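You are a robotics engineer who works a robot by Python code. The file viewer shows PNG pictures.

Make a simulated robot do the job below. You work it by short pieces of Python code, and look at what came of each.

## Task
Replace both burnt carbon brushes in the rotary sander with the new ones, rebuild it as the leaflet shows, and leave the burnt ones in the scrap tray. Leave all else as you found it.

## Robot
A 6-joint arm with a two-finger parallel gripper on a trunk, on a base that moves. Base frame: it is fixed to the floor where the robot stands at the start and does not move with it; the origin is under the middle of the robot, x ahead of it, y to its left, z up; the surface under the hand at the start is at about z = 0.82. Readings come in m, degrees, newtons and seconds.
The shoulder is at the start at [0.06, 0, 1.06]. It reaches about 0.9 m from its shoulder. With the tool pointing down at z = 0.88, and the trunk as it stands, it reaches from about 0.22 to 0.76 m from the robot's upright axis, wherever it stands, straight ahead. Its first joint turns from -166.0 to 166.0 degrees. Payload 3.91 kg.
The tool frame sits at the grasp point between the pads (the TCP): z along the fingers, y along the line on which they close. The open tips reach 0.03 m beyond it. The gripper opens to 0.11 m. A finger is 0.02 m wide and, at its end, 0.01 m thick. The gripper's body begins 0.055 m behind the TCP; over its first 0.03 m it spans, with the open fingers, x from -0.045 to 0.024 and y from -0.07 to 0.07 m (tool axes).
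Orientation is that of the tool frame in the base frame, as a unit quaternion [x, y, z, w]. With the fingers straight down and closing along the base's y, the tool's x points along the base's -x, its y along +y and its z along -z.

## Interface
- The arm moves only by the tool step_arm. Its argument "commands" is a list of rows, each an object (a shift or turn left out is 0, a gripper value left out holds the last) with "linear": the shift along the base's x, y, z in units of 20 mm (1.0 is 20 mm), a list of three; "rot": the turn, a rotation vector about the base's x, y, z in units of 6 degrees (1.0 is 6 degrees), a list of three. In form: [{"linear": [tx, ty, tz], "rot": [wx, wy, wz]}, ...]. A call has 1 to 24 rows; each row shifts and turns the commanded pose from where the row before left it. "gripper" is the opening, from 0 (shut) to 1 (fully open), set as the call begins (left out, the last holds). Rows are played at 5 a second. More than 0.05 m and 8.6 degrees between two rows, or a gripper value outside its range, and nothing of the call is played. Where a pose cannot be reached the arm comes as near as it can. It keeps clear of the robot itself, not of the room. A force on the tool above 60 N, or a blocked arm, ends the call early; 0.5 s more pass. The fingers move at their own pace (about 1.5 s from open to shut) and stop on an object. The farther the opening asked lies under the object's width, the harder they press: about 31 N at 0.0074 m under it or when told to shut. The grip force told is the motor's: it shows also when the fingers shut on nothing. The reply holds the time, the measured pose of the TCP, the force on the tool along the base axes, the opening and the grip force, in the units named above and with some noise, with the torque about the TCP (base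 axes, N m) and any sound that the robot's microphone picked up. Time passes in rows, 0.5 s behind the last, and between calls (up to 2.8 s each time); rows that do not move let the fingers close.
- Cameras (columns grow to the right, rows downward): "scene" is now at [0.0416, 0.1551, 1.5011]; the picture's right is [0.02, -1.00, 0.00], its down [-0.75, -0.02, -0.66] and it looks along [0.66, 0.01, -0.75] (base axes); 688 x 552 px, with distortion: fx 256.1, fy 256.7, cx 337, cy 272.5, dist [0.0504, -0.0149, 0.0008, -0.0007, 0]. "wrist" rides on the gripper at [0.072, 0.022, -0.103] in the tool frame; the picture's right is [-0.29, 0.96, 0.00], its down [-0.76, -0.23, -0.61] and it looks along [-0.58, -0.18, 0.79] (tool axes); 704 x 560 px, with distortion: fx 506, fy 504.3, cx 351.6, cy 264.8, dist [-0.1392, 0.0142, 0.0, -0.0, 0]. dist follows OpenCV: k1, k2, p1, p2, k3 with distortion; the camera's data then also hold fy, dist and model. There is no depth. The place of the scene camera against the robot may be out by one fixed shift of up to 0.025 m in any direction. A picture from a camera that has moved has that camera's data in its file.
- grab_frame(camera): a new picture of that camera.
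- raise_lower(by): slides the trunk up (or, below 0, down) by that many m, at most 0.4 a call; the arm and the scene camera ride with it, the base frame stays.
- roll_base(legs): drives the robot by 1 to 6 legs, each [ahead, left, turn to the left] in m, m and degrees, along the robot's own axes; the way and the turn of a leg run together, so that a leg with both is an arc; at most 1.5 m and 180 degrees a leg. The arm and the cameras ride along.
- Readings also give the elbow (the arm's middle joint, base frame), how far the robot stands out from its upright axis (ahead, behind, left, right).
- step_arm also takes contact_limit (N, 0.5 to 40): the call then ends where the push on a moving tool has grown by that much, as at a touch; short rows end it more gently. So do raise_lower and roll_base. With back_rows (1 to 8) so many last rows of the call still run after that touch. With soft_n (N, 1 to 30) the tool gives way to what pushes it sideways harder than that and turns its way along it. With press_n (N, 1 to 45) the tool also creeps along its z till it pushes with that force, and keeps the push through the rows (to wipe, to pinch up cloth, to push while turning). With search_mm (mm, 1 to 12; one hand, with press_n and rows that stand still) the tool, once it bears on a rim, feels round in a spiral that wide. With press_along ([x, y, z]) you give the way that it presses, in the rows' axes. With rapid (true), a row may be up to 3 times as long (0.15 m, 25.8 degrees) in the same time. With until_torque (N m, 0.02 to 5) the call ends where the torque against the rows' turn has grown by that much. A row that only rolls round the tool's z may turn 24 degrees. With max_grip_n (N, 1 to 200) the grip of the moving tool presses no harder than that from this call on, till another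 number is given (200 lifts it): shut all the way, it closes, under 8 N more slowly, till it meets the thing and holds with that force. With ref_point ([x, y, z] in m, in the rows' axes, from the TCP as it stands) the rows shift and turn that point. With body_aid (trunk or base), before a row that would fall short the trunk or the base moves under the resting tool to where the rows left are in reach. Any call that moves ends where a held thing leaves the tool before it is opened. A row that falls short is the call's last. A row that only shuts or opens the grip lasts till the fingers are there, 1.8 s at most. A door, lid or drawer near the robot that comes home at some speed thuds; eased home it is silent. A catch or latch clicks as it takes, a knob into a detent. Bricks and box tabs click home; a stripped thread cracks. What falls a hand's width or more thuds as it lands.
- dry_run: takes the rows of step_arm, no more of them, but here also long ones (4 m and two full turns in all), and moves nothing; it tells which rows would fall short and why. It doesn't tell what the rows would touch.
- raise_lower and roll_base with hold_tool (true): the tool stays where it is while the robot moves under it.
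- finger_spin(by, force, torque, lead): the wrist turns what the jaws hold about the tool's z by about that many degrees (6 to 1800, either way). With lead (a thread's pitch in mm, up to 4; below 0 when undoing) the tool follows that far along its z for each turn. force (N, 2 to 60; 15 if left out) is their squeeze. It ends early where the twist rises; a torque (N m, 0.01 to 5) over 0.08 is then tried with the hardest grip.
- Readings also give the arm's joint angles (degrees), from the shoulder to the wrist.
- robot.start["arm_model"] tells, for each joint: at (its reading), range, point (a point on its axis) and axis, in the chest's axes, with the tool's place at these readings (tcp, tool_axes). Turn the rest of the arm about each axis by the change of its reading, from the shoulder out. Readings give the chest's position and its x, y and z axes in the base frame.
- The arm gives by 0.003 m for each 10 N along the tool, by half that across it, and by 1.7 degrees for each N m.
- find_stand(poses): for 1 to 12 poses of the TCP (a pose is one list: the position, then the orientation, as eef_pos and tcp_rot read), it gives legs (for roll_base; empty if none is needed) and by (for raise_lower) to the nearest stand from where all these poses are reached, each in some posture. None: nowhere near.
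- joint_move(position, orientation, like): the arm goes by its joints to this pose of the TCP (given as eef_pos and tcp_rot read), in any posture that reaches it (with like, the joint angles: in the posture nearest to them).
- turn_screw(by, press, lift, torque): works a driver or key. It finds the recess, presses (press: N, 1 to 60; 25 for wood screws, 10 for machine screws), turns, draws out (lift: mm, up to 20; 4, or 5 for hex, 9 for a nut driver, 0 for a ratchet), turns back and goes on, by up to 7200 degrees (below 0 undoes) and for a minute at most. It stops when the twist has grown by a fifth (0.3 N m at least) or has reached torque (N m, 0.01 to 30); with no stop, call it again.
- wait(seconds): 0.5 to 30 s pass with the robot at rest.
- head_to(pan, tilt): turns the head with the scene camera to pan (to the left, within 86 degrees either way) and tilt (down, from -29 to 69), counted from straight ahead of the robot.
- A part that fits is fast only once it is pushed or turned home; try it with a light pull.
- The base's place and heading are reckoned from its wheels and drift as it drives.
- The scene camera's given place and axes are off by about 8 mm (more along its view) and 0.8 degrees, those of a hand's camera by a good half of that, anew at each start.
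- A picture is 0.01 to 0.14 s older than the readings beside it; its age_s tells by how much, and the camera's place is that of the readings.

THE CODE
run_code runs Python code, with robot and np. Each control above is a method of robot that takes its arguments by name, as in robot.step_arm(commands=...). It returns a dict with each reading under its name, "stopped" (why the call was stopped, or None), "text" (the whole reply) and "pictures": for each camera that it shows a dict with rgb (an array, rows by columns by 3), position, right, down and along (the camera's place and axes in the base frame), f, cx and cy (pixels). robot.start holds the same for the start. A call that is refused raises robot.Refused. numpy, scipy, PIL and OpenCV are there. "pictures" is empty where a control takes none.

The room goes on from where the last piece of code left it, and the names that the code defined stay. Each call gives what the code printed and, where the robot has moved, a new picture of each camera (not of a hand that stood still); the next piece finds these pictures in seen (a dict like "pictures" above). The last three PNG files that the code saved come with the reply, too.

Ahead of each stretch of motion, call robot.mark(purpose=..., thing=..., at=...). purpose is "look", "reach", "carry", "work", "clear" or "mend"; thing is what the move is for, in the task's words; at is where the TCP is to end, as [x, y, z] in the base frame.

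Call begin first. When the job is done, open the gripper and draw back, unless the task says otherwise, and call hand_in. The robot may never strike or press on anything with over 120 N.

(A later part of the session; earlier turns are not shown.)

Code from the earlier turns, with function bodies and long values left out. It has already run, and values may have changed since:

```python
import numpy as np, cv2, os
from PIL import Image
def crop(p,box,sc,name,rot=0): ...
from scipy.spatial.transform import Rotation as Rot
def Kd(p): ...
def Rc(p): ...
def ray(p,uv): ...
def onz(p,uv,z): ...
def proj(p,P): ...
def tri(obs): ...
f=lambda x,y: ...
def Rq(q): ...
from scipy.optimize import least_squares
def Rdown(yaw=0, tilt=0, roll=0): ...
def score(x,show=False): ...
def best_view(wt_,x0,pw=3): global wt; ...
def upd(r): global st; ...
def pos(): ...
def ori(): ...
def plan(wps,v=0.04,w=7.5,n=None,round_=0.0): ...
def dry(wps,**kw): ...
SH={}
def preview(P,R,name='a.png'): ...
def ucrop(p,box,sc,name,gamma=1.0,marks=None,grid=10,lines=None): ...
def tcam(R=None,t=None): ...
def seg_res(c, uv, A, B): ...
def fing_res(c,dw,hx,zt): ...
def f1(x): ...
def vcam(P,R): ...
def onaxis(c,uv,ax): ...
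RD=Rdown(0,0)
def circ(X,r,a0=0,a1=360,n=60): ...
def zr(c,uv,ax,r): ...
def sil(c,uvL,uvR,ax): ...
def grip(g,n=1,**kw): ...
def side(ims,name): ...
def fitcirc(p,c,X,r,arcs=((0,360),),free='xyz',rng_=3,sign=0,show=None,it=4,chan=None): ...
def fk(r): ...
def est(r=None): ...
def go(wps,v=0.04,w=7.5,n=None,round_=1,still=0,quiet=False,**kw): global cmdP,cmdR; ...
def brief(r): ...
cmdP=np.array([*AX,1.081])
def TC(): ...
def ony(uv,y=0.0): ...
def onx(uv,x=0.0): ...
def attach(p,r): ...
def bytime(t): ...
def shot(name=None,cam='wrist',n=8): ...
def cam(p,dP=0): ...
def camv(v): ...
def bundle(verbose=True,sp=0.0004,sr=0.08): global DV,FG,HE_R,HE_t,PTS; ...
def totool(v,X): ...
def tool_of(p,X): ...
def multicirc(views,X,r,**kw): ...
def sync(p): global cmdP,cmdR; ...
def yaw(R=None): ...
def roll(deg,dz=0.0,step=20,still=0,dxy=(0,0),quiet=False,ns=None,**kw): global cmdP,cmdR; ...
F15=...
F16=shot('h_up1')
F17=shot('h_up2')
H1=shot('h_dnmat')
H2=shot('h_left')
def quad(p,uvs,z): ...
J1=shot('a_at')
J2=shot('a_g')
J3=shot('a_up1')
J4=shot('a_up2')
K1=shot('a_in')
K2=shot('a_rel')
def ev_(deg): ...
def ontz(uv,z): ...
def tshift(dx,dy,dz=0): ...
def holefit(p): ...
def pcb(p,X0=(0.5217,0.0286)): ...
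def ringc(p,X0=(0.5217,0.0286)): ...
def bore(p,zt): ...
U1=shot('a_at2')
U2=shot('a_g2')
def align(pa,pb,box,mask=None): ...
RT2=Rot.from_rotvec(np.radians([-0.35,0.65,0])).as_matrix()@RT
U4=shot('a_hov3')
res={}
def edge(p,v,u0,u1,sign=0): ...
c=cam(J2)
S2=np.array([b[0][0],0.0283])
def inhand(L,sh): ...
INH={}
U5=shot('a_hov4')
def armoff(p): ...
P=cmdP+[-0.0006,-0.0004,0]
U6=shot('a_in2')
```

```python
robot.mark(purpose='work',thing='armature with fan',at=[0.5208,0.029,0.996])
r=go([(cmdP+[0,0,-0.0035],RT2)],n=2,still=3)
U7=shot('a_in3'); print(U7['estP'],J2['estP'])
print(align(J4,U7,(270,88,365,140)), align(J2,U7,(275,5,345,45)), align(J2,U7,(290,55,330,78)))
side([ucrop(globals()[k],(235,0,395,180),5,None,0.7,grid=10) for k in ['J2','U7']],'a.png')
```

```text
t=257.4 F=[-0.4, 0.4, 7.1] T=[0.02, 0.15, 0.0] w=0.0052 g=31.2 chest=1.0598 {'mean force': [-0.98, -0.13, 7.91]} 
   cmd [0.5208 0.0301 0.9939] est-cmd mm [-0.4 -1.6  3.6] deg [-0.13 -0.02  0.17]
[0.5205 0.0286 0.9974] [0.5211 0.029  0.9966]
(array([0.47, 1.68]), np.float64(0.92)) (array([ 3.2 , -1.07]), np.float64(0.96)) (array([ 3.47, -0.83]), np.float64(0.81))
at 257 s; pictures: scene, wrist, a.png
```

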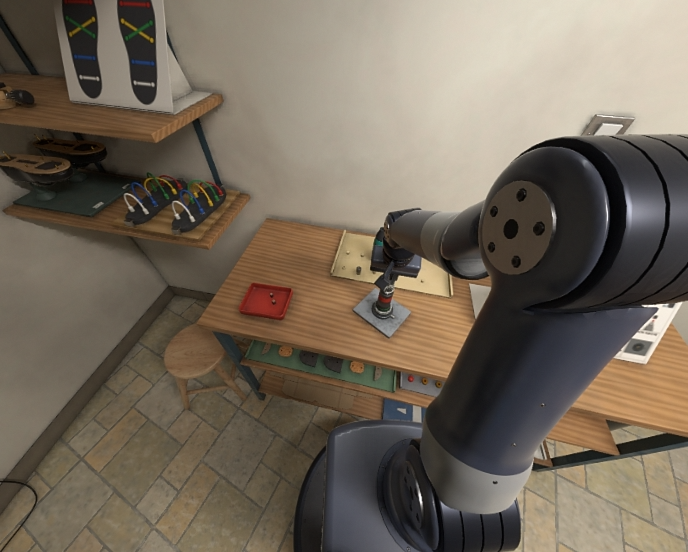

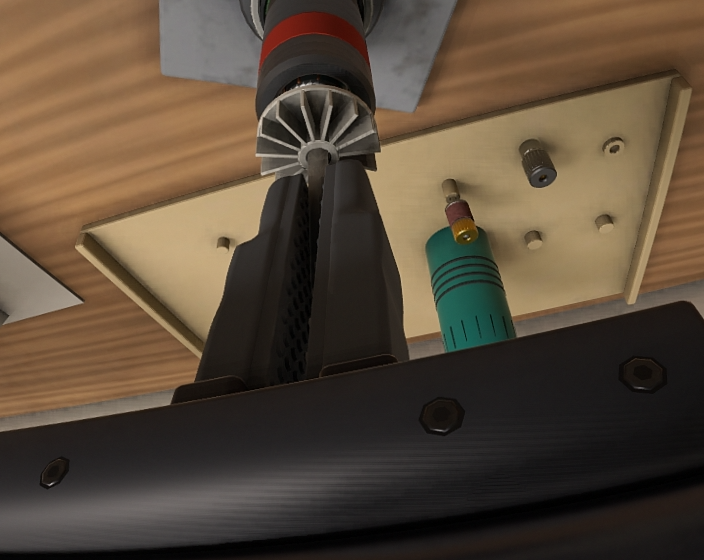

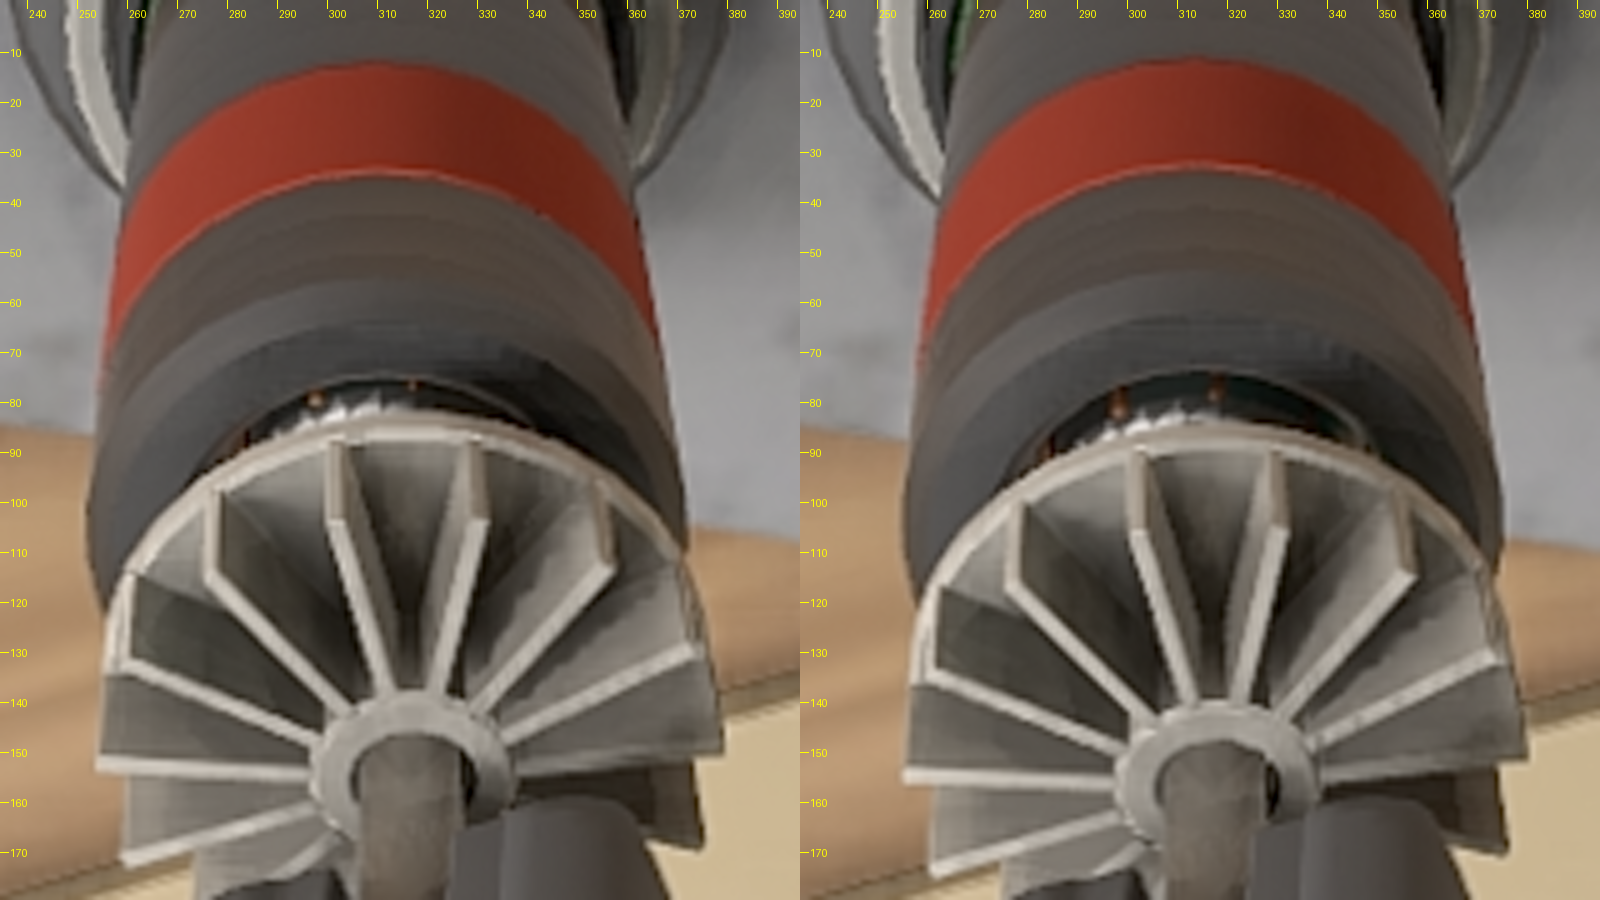

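```python
def relpose(pa,pb,feats,verbose=True):
    """feats: (u,v,z,half) in pa; returns corrected pose of pb's TCP in pa's world"""
    ca=cam(pa); X=[];UV=[]
    for u,v,z,h in feats:
        x=onz(ca,(u,v),z); pr=np.ravel(proj(cam(pb),x))-[u,v]
        d,q=align(pa,pb,(u-h,v-h,u+h,v+h))
        if verbose: print((u,v),d,q,pr.round(1))
        if q>0.7: X.append(x);UV.append([u+d[0],v+d[1]])
    X=np.array(X);UV=np.array(UV)
    def f(x):
        p=dict(pb); p['estP']=pb['estP']+x[:3]*1e-3; p['estR']=Rot.from_rotvec(np.radians(x[3:])).as_matrix()@pb['estR']
        return np.r_[(proj(cam(p),X)-UV).ravel()/0.15,x[:3]/1.5,x[3:]/0.2]
    so=least_squares(f,np.zeros(6)); C=np.linalg.inv(so.jac.T@so.jac)
    print('corr',so.x.round(2),'sd',np.sqrt(np.diag(C)).round(2),'rms',np.sqrt((so.fun[:-6]**2).mean())*0.15)
    return pb['estP']+so.x[:3]*1e-3,Rot.from_rotvec(np.radians(so.x[3:])).as_matrix()@pb['estR']
Image.fromarray(J2['rgb']).resize((1408,1120)).save('a.png')
```

```text
at 257 s; pictures: a.png
```

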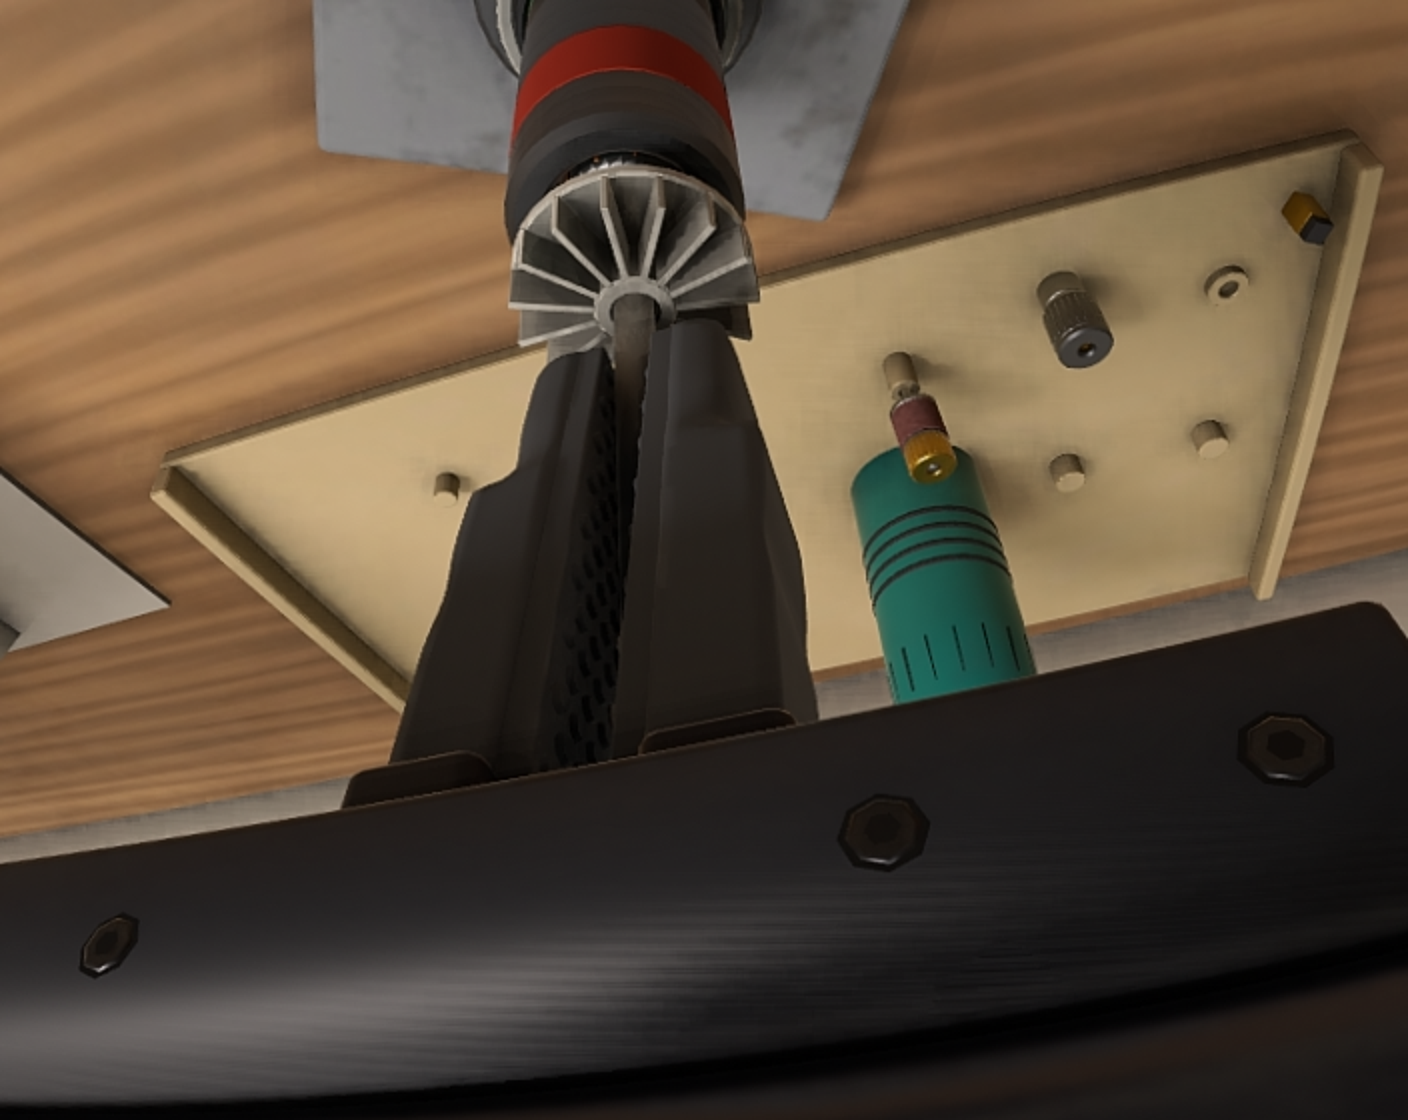

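```python
FE=[(160,74,0.833,9),(413,108,0.833,9),(84,236,0.835,12),(84,301,0.825,10),(223,244,0.835,10),(465,232,0.885,14),(542,172,0.868,14),(614,143,0.832,13),(534,236,0.835,12),(605,220,0.836,12),(678,74,0.835,13),(631,294,0.838,9),(470,330,0.92,18),(465,270,0.87,16),(248,14,0.865,11),(370,14,0.865,11)]
for p in [J1,U6,U7]:
    P,R=relpose(J2,p,FE,verbose=(p is U7)); print(P.round(4),np.degrees(Rot.from_matrix(R@J2['estR'].T).as_rotvec()).round(2))
# holder pictures: armature against holder
for p in [K1,K2,U1,U2]:
    print(p['estP'].round(4),align(K1,p,(270,88,365,140)),align(K1,p,(268,4,354,24)),align(K1,p,(150,160,180,180)))
```

```text
corr [-0.23  0.14 -0.21  0.   -0.06  0.01] sd [0.06 0.06 0.09 0.02 0.02 0.01] rms 0.06138112402377791
[0.5218 0.0286 0.9961] [ 0.06 -0.04  0.01]
corr [ 0.58  0.08 -0.15  0.02  0.01  0.07] sd [0.06 0.06 0.09 0.02 0.02 0.01] rms 0.5606634710545441
[0.5209 0.029  0.9972] [-0.17  0.51  0.42]
(160, 74) [ 1.93 -0.04] 0.99 [3.8 0.2]
(413, 108) [1.17 2.14] 0.94 [2.2 2.5]
(84, 236) [-0.09 -0.6 ] 0.98 [ 1.7 -0.7]
(84, 301) [-0.94 -0.55] 1.0 [ 0.7 -0.6]
(223, 244) [-0.19  0.73] 0.99 [1.4 0.6]
(465, 232) [-0.18  2.74] 0.97 [1.  2.4]
(542, 172) [0.13 3.54] 0.98 [1.2 3.2]
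(614, 143) [0.24 4.32] 0.98 [1.  4.1]
(534, 236) [-0.26  3.65] 0.98 [0.6 3.4]
(605, 220) [-0.26  4.24] 0.98 [0.5 4. ]
(678, 74) [0.47 4.89] 0.96 [1.2 4.8]
(631, 294) [-0.78  4.49] 0.98 [-0.   4.3]
(470, 330) [-1.51  0.55] 0.94 [0.2 2.3]
(465, 270) [-0.93  2.97] 0.99 [0.6 2.6]
(248, 14) [2.47 1.12] 0.99 [4.4 1.1]
(370, 14) [ 2.57 -0.29] 0.87 [3.6 2.3]
corr [ 0.85  0.22 -0.18  0.05  0.04  0.09] sd [0.06 0.06 0.09 0.02 0.02 0.01] rms 0.5422282932349998
[0.5213 0.0288 0.9972] [-0.14  0.53  0.42]
[ 0.7949 -0.1451  0.959 ] (array([0., 0.]), np.float64(1.0)) (array([ 0., -0.]), np.float64(1.0)) (array([-0., -0.]), np.float64(1.0))
[ 0.795  -0.1451  0.9593] (array([-0.5 ,  0.38]), np.float64(0.99)) (array([-0.03,  0.06]), np.float64(1.0)) (array([ 0.08, -0.01]), np.float64(1.0))
[ 0.7946 -0.1456  0.9592] (array([1.68, 1.66]), np.float64(0.98)) (array([0.83, 2.09]), np.float64(0.92)) (array([0.95, 2.29]), np.float64(0.99))
[ 0.7944 -0.1455  0.9588] (array([0.93, 1.78]), np.float64(0.98)) (array([1.16, 2.23]), np.float64(0.92)) (array([1.3 , 2.34]), np.float64(0.99))
at 257 s; pictures: none, as the robot has not moved
```

```python
ims=[]
for k in ['br_v1','br_v2','b2_left3']:
    p=SH[k]; u=np.ravel(proj(cam(p),np.array([0.5221,0.0284,0.878]))).astype(int); print(k,u,p['estP'])
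    ims.append(ucrop(p,(u[0]-55,max(u[1]-55,0),u[0]+55,u[1]+55),5,None,0.45,grid=10))
side(ims,'a.png')
Image.fromarray(SH['leafA']['rgb']).resize((1376,1104),Image.BICUBIC).save('b.png')
```

```text
br_v1 [361 108] [0.535  0.0194 0.9492]
br_v2 [333 191] [0.5138 0.021  0.9315]
b2_left3 [317 126] [0.5297 0.0373 0.9345]
at 257 s; pictures: a.png, b.png
```

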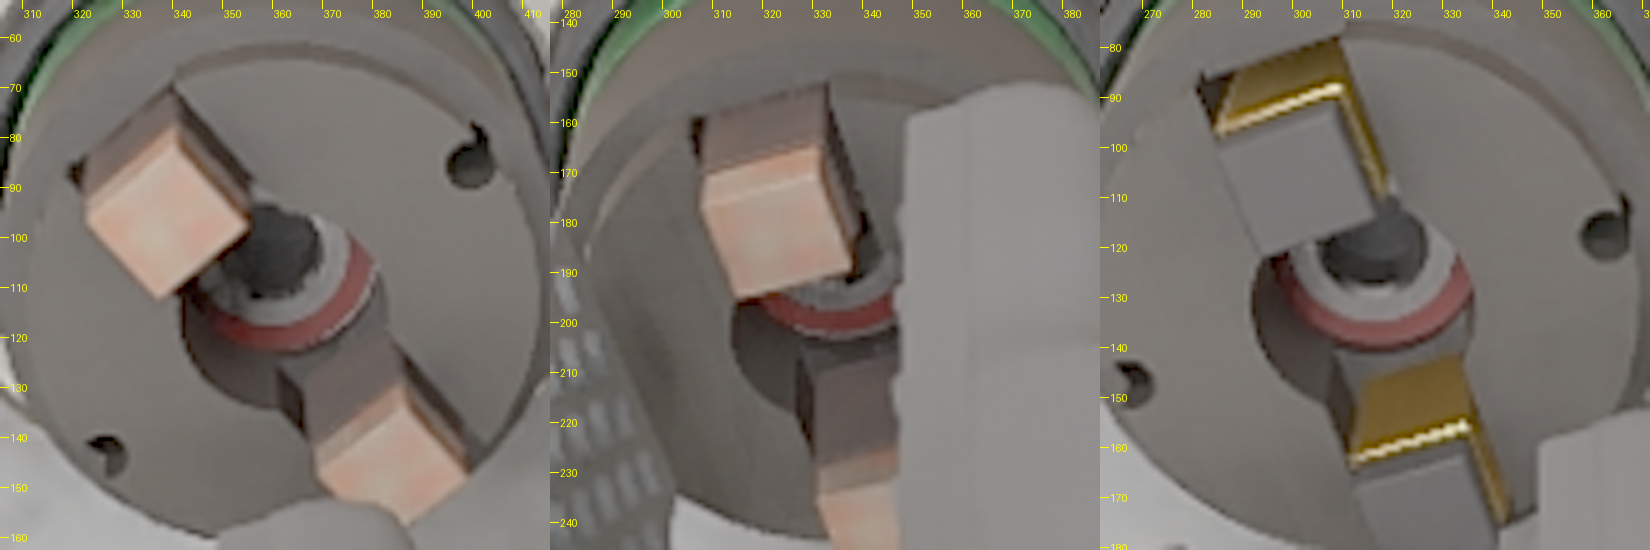

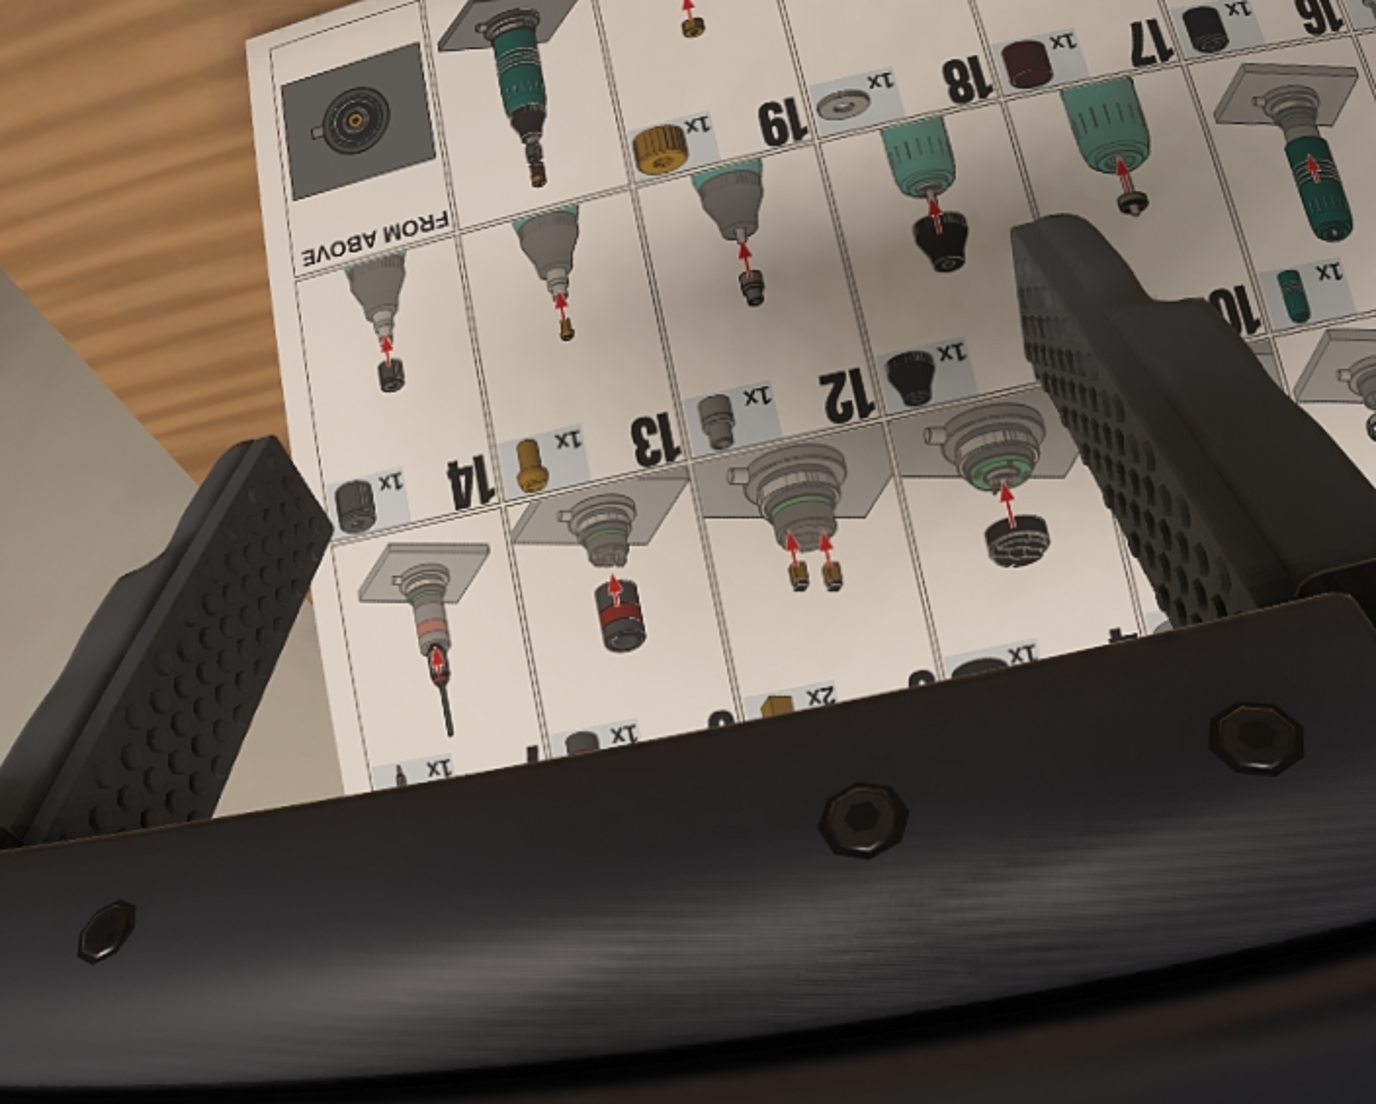

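```python
robot.mark(purpose='clear',thing='armature with fan',at=[0.506,0.032,1.056])
r=go([(cmdP+[0,0,0.0025],RT2)],n=1,still=1,gripper=0.22)
U8=shot('a_rel2'); print(U8['estP'],J1['estP'])
side([ucrop(globals()[k],(235,0,395,350),3,None,0.7,grid=20) for k in ['J1','U8','K2']],'a.png')
for k in ['F0','F14','F15','F16','F17','H1','H2']:
    if k in globals():
        p=globals()[k]; print(k,p['estP'].round(4),np.degrees(Rot.from_matrix(p['estR']@RD.T).as_rotvec()).round(1),p['width'])
for k in SH:
    if k.startswith('h_') or k.startswith('nc_'):
        p=SH[k]; print(k,p['estP'].round(4),np.degrees(Rot.from_matrix(p['estR']@RD.T).as_rotvec()).round(1),p['width'])
```

```text
t=258.1 F=[0.6, 0.1, 0.2] T=[0.0, 0.01, 0.0] w=0.0244 g=0.1 chest=1.0597  
   cmd [0.5208 0.0301 0.9964] est-cmd mm [-0.9 -1.5  0.4] deg [-0.13 -0.02  0.17]
[0.5202 0.0286 0.9965] [0.522  0.0285 0.9963]
F0 [0.5202 0.0265 1.0032] [-0.2 -0.1 -0.8] 0.0573
F14 [0.5225 0.0282 0.9692] [ 0.4 -0.1 -0. ] 0.0455
F15 [0.5215 0.0291 0.9715] [ 0.4  0.4 99.9] 0.0454
F16 [0.5219 0.0287 1.032 ] [ 0.3  0.4 99.9] 0.0454
F17 [0.5219 0.0295 1.1468] [ 0.3  0.4 99.8] 0.0456
H1 [0.7451 0.026  0.9343] [0.  0.  0.1] 0.0456
H2 [0.7419 0.0249 1.0216] [ 0.  -0.   0.1] 0.0613
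h_pre [0.5186 0.028  1.03  ] [-0.2  0.  -0.1] 0.0701
h_at [0.5203 0.0274 0.9659] [-0.2  0.1 -0.1] 0.0701
h_g [0.5211 0.0279 0.9656] [-0.2  0.1 -0.2] 0.0459
h_p [0.5216 0.0273 0.9655] [-0.1  0.2 -0.1] 0.0459
h_p2 [0.521  0.027  0.9676] [-0.1  0.2 -0.2] 0.0459
h_dn [0.5216 0.0281 0.9653] [-0.1  0.2 -0.1] 0.0459
h_tw [0.5216 0.0283 0.965 ] [-0.1  0.2  0.8] 0.0459
nc_at [0.5202 0.0265 1.0032] [-0.2 -0.1 -0.8] 0.0573
nc_g [0.5215 0.0277 1.0032] [ 0.2 -0.1  0.1] 0.0398
nc_p [0.5225 0.0287 1.0034] [0.2 0.2 0.1] 0.0398
nc_dn [0.5225 0.0286 1.0034] [0.2 0.1 0.1] 0.0398
nc_tw [0.5225 0.0286 1.0037] [ 0.2 -0.1 10. ] 0.0398
h_tw14 [0.5222 0.0286 1.0036] [ 0.3 -0.  14.2] 0.0398
h_tw40 [0.5226 0.0285 1.0031] [ 0.4  0.  39.9] 0.0398
h_tw100 [0.5235 0.028  1.0038] [  0.    0.1 100.1] 0.0398
h_p3 [0.5227 0.0272 1.0039] [  0.    0.2 100.1] 0.0398
h_100b [0.5223 0.0277 1.0034] [  0.1   0.2 100.2] 0.0399
h_170 [0.5228 0.0281 1.0038] [ -0.2   0.2 170.2] 0.0399
h_back0 [0.5218 0.0272 1.0029] [0.3 0.1 0. ] 0.0597
h_330 [0.5231 0.0281 0.9667] [ 0.3 -0.1  0.3] 0.046
h_498 [0.5212 0.0289 0.9684] [  0.4   0.2 168.2] 0.046
h_658 [0.5225 0.0282 0.9692] [ 0.4 -0.1 -0. ] 0.0455
h_758 [0.5215 0.0291 0.9715] [ 0.4  0.4 99.9] 0.0454
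h_up1 [0.5219 0.0287 1.032 ] [ 0.3  0.4 99.9] 0.0454
h_up2 [0.5219 0.0295 1.1468] [ 0.3  0.4 99.8] 0.0456
h_hov [0.7451 0.0251 0.9516] [0.  0.1 0.1] 0.0456
h_dnmat [0.7451 0.026  0.9343] [0.  0.  0.1] 0.0456
h_left [0.7419 0.0249 1.0216] [ 0.  -0.   0.1] 0.0613
at 258 s; pictures: scene, wrist, a.png
```

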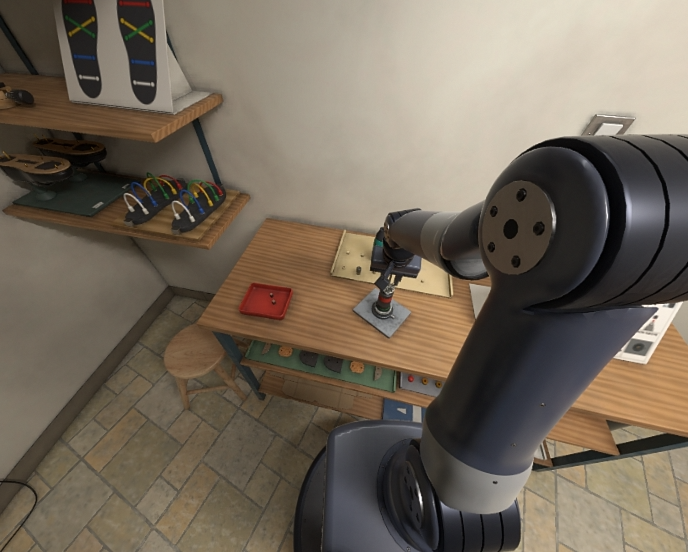

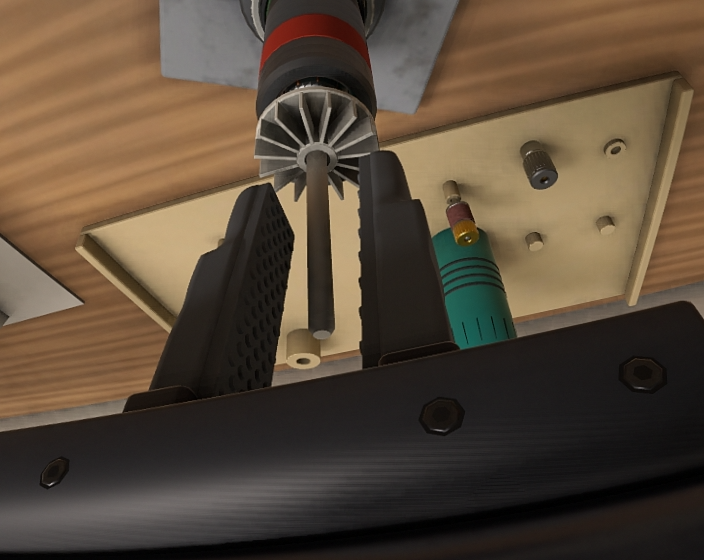

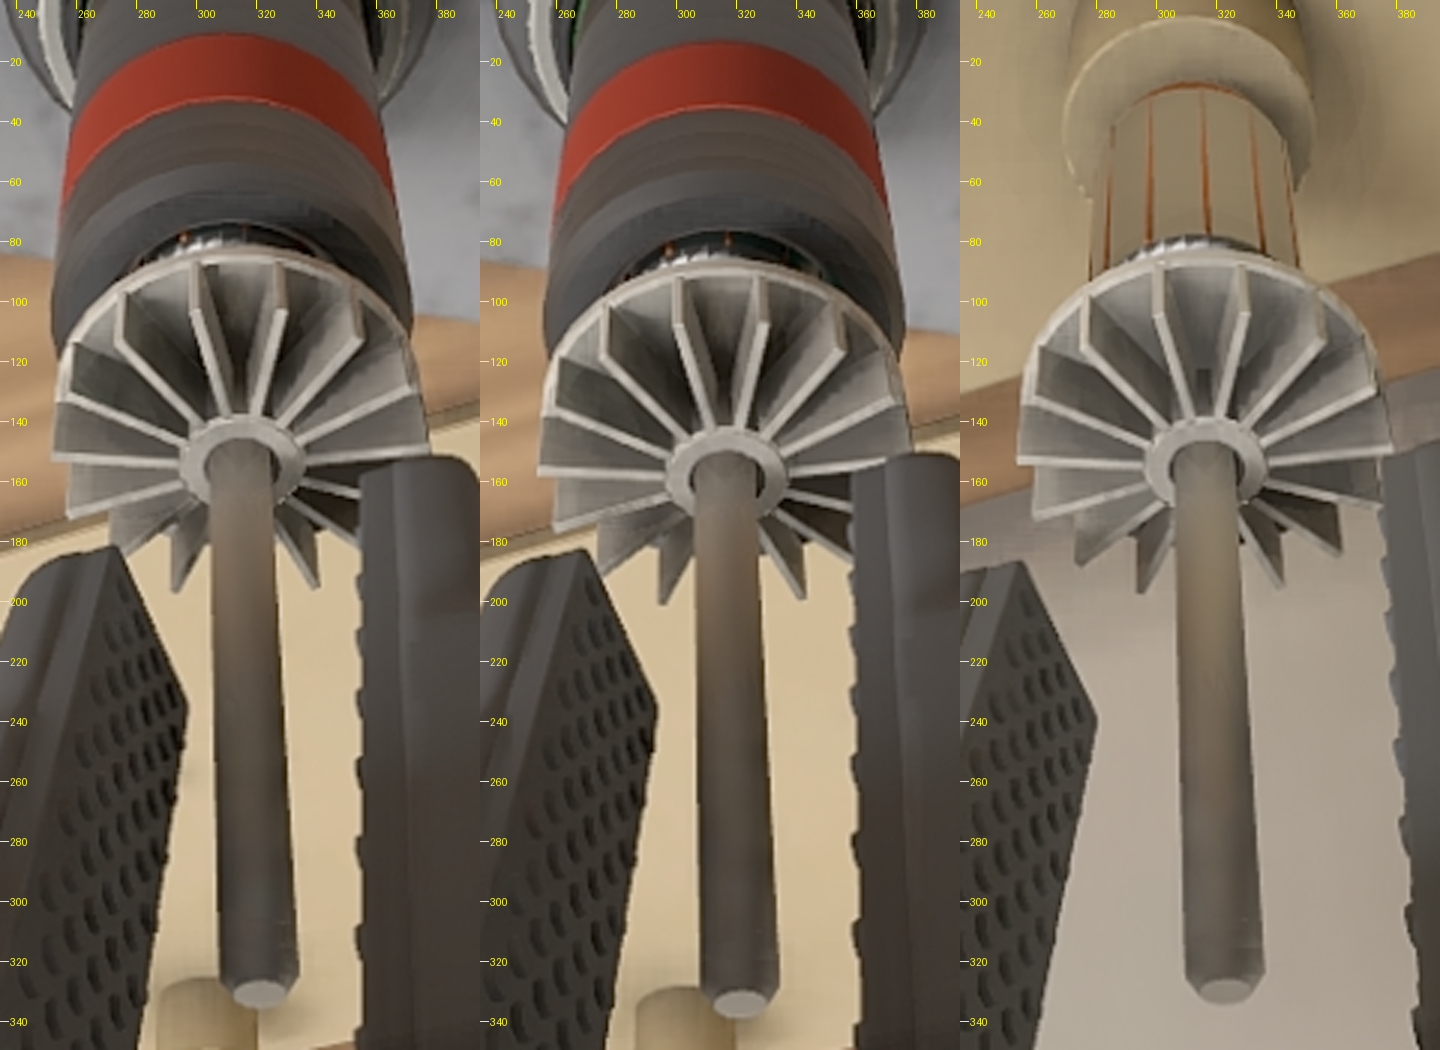

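```python
FE2=[f for f in FE if f[:2] not in [(470,330),(370,14),(223,244),(465,270),(248,14)]]
P,R=relpose(J1,U8,FE2,False); q=dict(U8); q['estP']=P;q['estR']=R; print(P,J1['estP'])
c0=cam(J1);c1=cam(q)
for nm,uv,box,z in [('top',(321.3,330.5),(306,318,336,338),1.0153),('hub',(315.3,153),(295,135,337,160),0.956),('fanrim',(312,84),(280,80,345,110),0.9455),('band',(310,33),(275,5,345,45),0.9212),('bore',(311,74),(290,55,330,76),0.9355)]:
    d,qq=align(J1,U8,box); X0=onz(c0,uv,z); X1=onz(c1,np.array(uv)+d,z); o,v=ray(c1,np.array(uv)+d)
    print(nm,d,qq,X0.round(4),'shift if same z',((X1-X0)*1e3).round(2),'per mm z',(v/v[2]).round(2))
side([Image.fromarray(p['rgb']) for p in [F17,F16]],'a.png')
side([Image.fromarray(p['rgb']) for p in [H1,H2]],'b.png')
side([Image.fromarray(p['rgb']) for p in [F15,SH['h_g']]],'c.png')
```

```text
corr [ 0.98  0.21 -0.65 -0.    0.03  0.04] sd [0.09 0.1  0.1  0.02 0.03 0.02] rms 0.09569757717447437
[0.5212 0.0288 0.9958] [0.522  0.0285 0.9963]
top [0.26 3.4 ] 0.99 [0.5216 0.0287 1.0153] shift if same z [-0.06  0.15  0.  ] per mm z [-1.49  0.83  1.  ]
hub [1.43 4.08] 0.97 [0.5218 0.0286 0.956 ] shift if same z [ 0.01 -0.08  0.  ] per mm z [-0.73  0.4   1.  ]
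fanrim [1.15 4.61] 0.95 [0.5074 0.0363 0.9455] shift if same z [-0.07 -0.37  0.  ] per mm z [-0.55  0.31  1.  ]
band [4.12 2.66] 0.94 [0.5047 0.0376 0.9212] shift if same z [-0.31  0.6   0.  ] per mm z [-0.44  0.25  1.  ]
bore [4.65 2.62] 0.85 [0.5098 0.0347 0.9355] shift if same z [-0.15  0.82  0.  ] per mm z [-0.53  0.29  1.  ]
at 258 s; pictures: a.png, b.png, c.png
```

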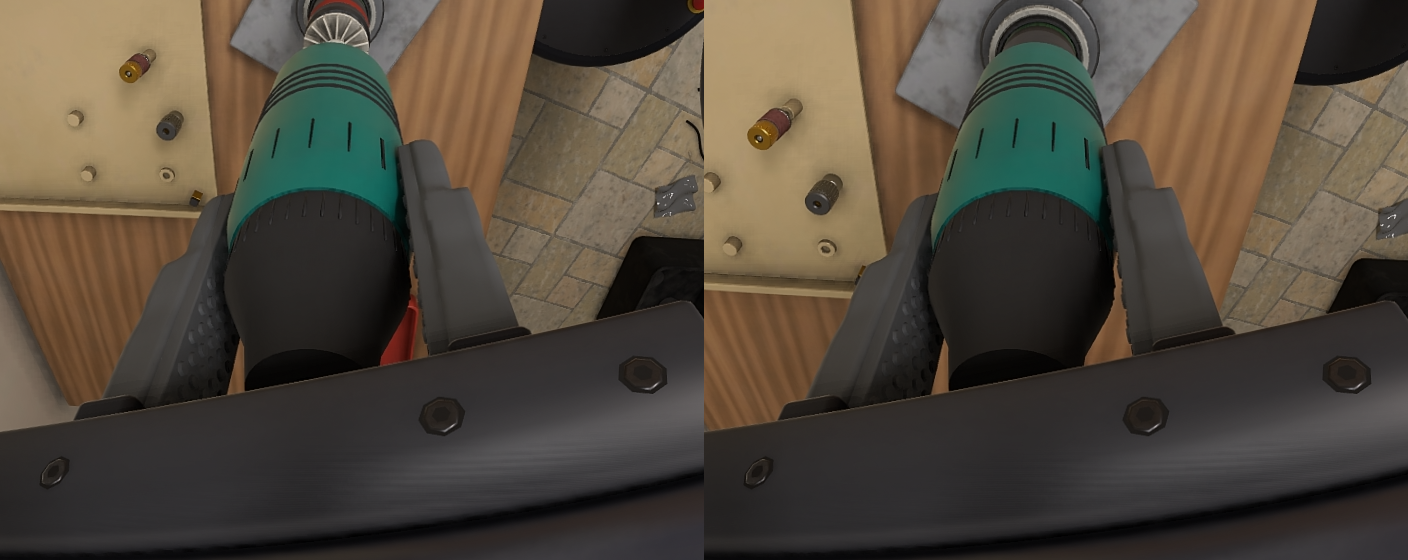

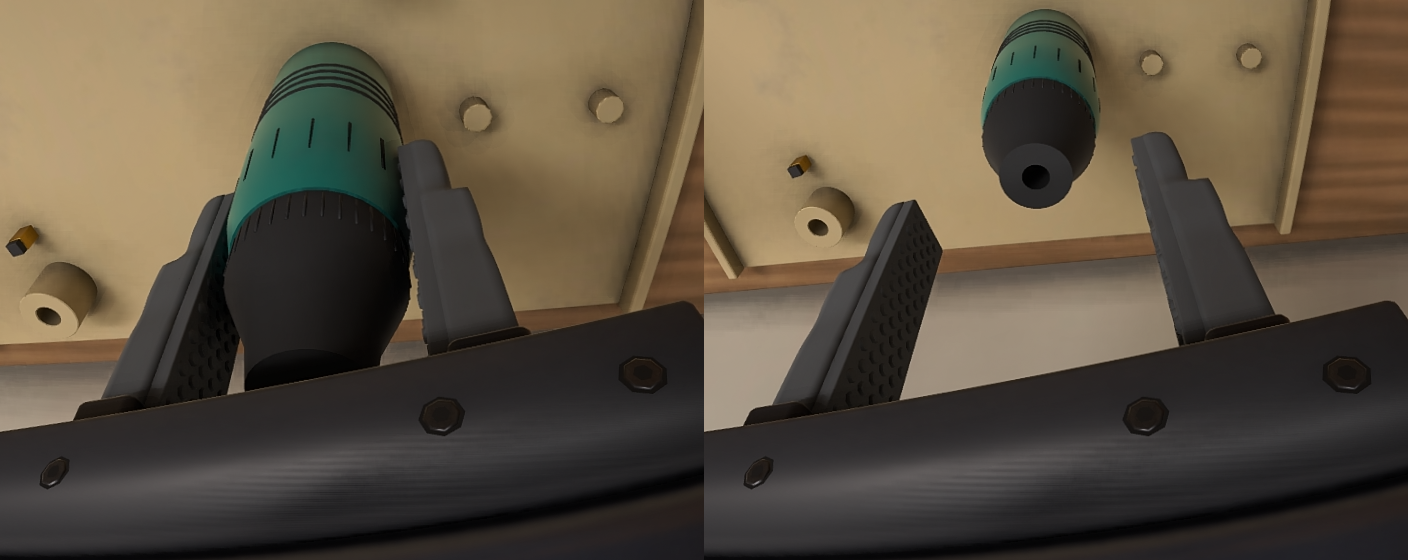

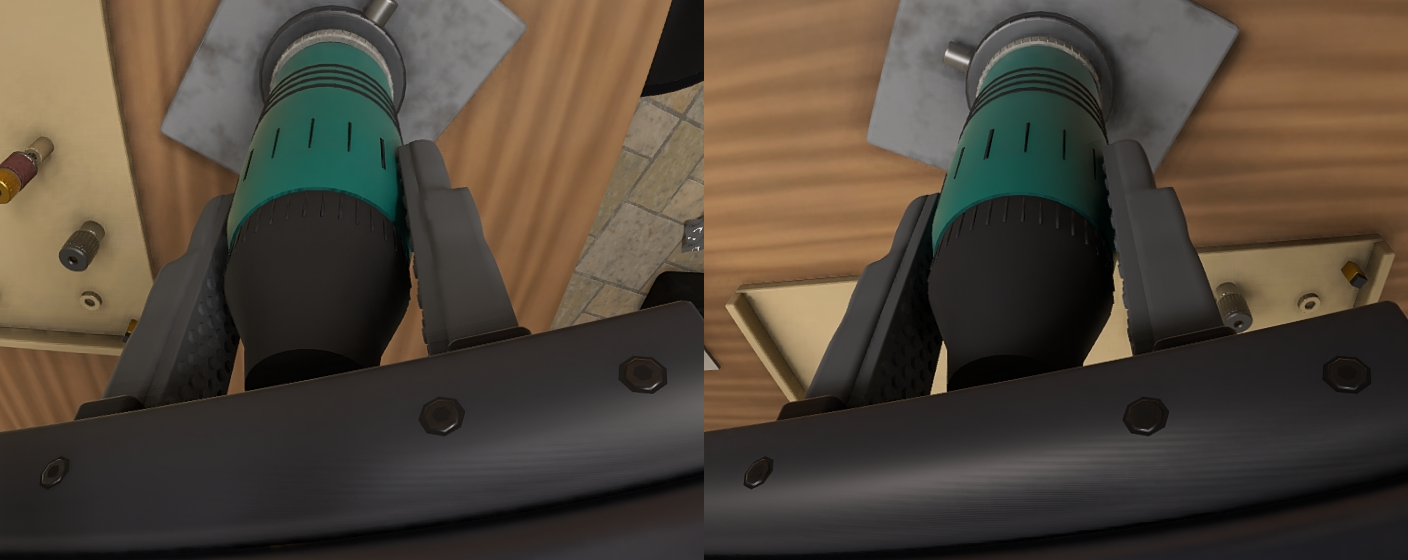

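```python
r=go([((0.518,0.0305,1.045),RT2)],v=0.025,quiet=True)
robot.mark(purpose='reach',thing='housing with nose cone',at=[0.745,0.026,0.934])
r=go([((0.56,0.030,1.065),Rdown(-9,12)),((0.70,0.028,1.05),Rdown(-1,1.5)),((0.7455,0.0272,1.005),RD),((0.7458,0.0272,0.9338),RD)],v=0.04,still=2,gripper=0.56)
V0=shot('h_at2'); print(V0['estP'],np.degrees(Rot.from_matrix(V0['estR']@RD.T).as_rotvec()).round(2))
for nm,box in dict(bottom=(295,35,370,60),rings=(280,60,380,95),vents=(270,115,370,165),cone=(270,182,370,215),top=(255,340,350,365),peg=(455,95,497,135)).items(): print(nm,align(H1,V0,box))
side([ucrop(p,(190,20,460,400),3,None,0.7,grid=20) for p in [H1,V0]],'a.png')
```

```text
t=262.0 F=[0.3, -0.4, -0.9] T=[0.05, 0.06, 0.0] w=0.061 g=0.0 chest=1.0603 {'mean force': [0.2, 0.02, 0.02]} 
   cmd [0.7458 0.0272 0.9338] est-cmd mm [-1.4 -2.2 -0.2] deg [-0.11 -0.23  0.23]
[0.7444 0.0251 0.9336] [-0.08 -0.19  0.2 ]
bottom (array([-1.6 ,  1.18]), np.float64(0.99))
rings (array([-3.07,  1.94]), np.float64(0.96))
vents (array([-5.59,  3.29]), np.float64(0.94))
cone (array([-8.13,  5.37]), np.float64(0.94))
top (array([-13.  ,   9.92]), np.float64(0.79))
peg (array([-0.08,  2.23]), np.float64(0.94))
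at 262 s; pictures: scene, wrist, a.png
```

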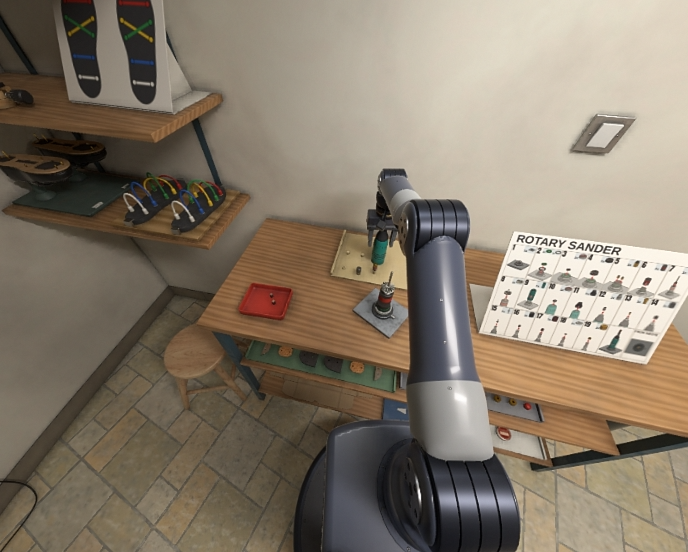

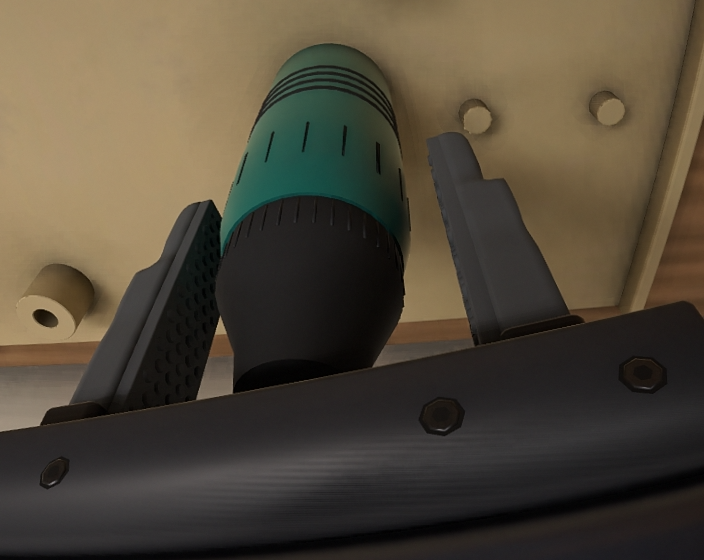

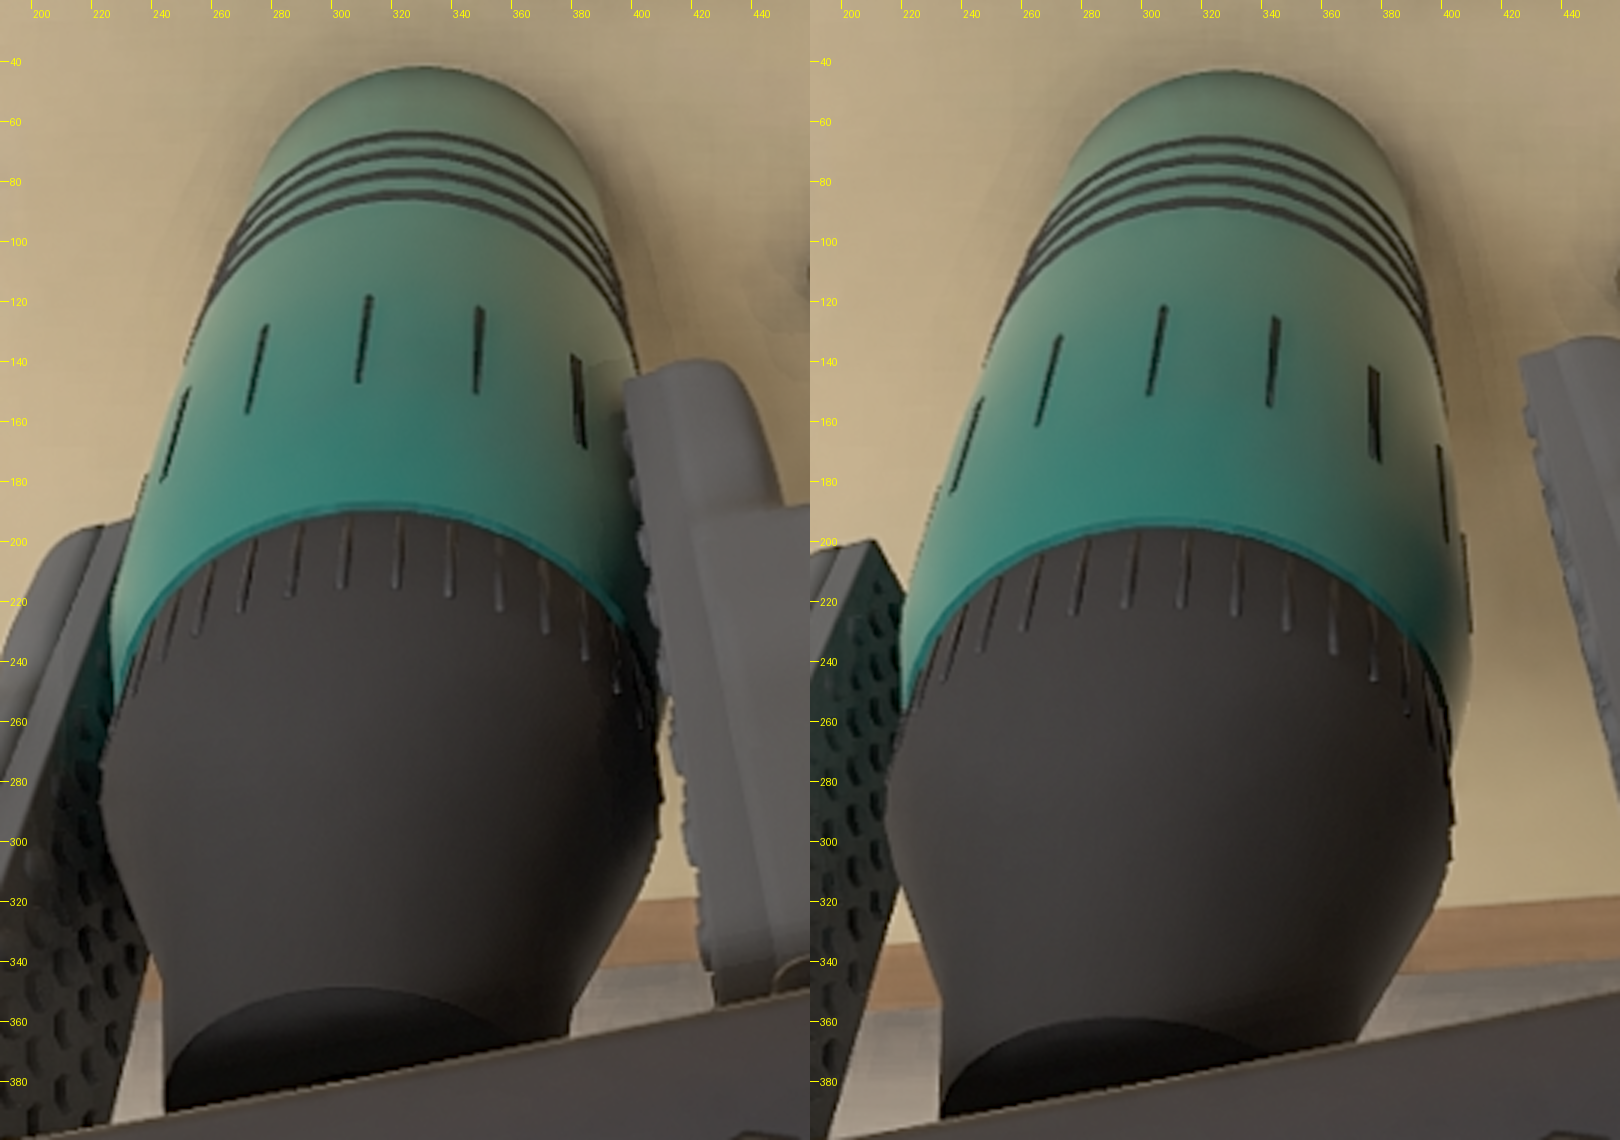

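```python
def hfit(p,show=None,verbose=True,X0=None):
    c=cam(p); out={}
    P=p['estP']; yw=np.degrees(np.arctan2(-p['estR'][1,0],-p['estR'][0,0])); a0=197+yw
    arcs=[(a0-34-62,a0-34+62)]
    return c,arcs
# geometry of the housing from the hover picture and this one
for nm,p in [('H2',H2),('V0',V0),('H1',H1),('h_g',SH['h_g'])]:
    c=cam(p); 
    if nm=='H2':
        print(nm,'top',fitcirc(p,c,(0.7455,0.025,0.975),0.0105,[(0,360)],'xyr',rng_=5))
        print(nm,'hole',fitcirc(p,c,(0.7455,0.025,0.975),0.00425,[(0,360)],'xyr',rng_=5,sign=1))
    zb=0.829 if nm!='h_g' else 0.8605
    X=p['estP'].copy() if nm!='H2' else np.array([0.7455,0.025,0]); 
    X[2]=zb; print(nm,'bottom',fitcirc(p,c,X,0.0228,[(105,220)],'xy',rng_=7,chan=[1,-0.6,0]))
    X[2]=zb+0.108; print(nm,'junction',fitcirc(p,c,X,0.0215,[(105,225)],'xyz',rng_=9,chan=[-1,1,0]))
for v in (60,100,130,160,200,230):
    try:
        g=V0['f32'][v,:,1]-V0['f32'][v,:,0]; i=np.where(g>0)[0]; i=i[(i>200)&(i<425)]
        print(v,i.min(),i.max(),np.round(sil(cam(V0),(i.min()-.5,v),(i.max()+.5,v),V0['estP'][:2]),2))
    except Exception as e: print(e)
```

```text
H2 top (array([0.7439, 0.0256, 0.975 , 0.0116]), 0.09984574921052382, 73)
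H2 hole (array([0.7439, 0.0256, 0.975 , 0.0044]), 0.09326594417202437, 90)
H2 bottom (array([0.7425, 0.026 , 0.829 , 0.0228]), 0.3094289772777136, 29)
H2 junction (array([0.7483, 0.0237, 0.9269, 0.0215]), 0.05024484344842338, 30)
V0 bottom (array([0.7416, 0.0246, 0.829 , 0.0228]), 0.33967725958449724, 27)
V0 junction (array([0.747 , 0.0223, 0.9327, 0.0215]), 0.09684134446464523, 30)
H1 bottom (array([0.742 , 0.0263, 0.829 , 0.0228]), 0.29961940966241873, 28)
H1 junction (array([0.7481, 0.0248, 0.9313, 0.0215]), 0.097367159094888, 30)
h_g bottom (array([0.5192, 0.0283, 0.8605, 0.0228]), 0.2760100259270106, 25)
h_g junction (array([0.5249, 0.0264, 0.9633, 0.0215]), 0.10388835577944137, 29)
60 287 363 [37.34  5.53]
100 267 380 [44.67  3.19]
130 253 386 [45.94  3.03]
160 241 387 [44.95  3.44]
200 227 401 [46.97  1.96]
230 201 404 [49.51  3.56]
at 262 s; pictures: none, as the robot has not moved
```

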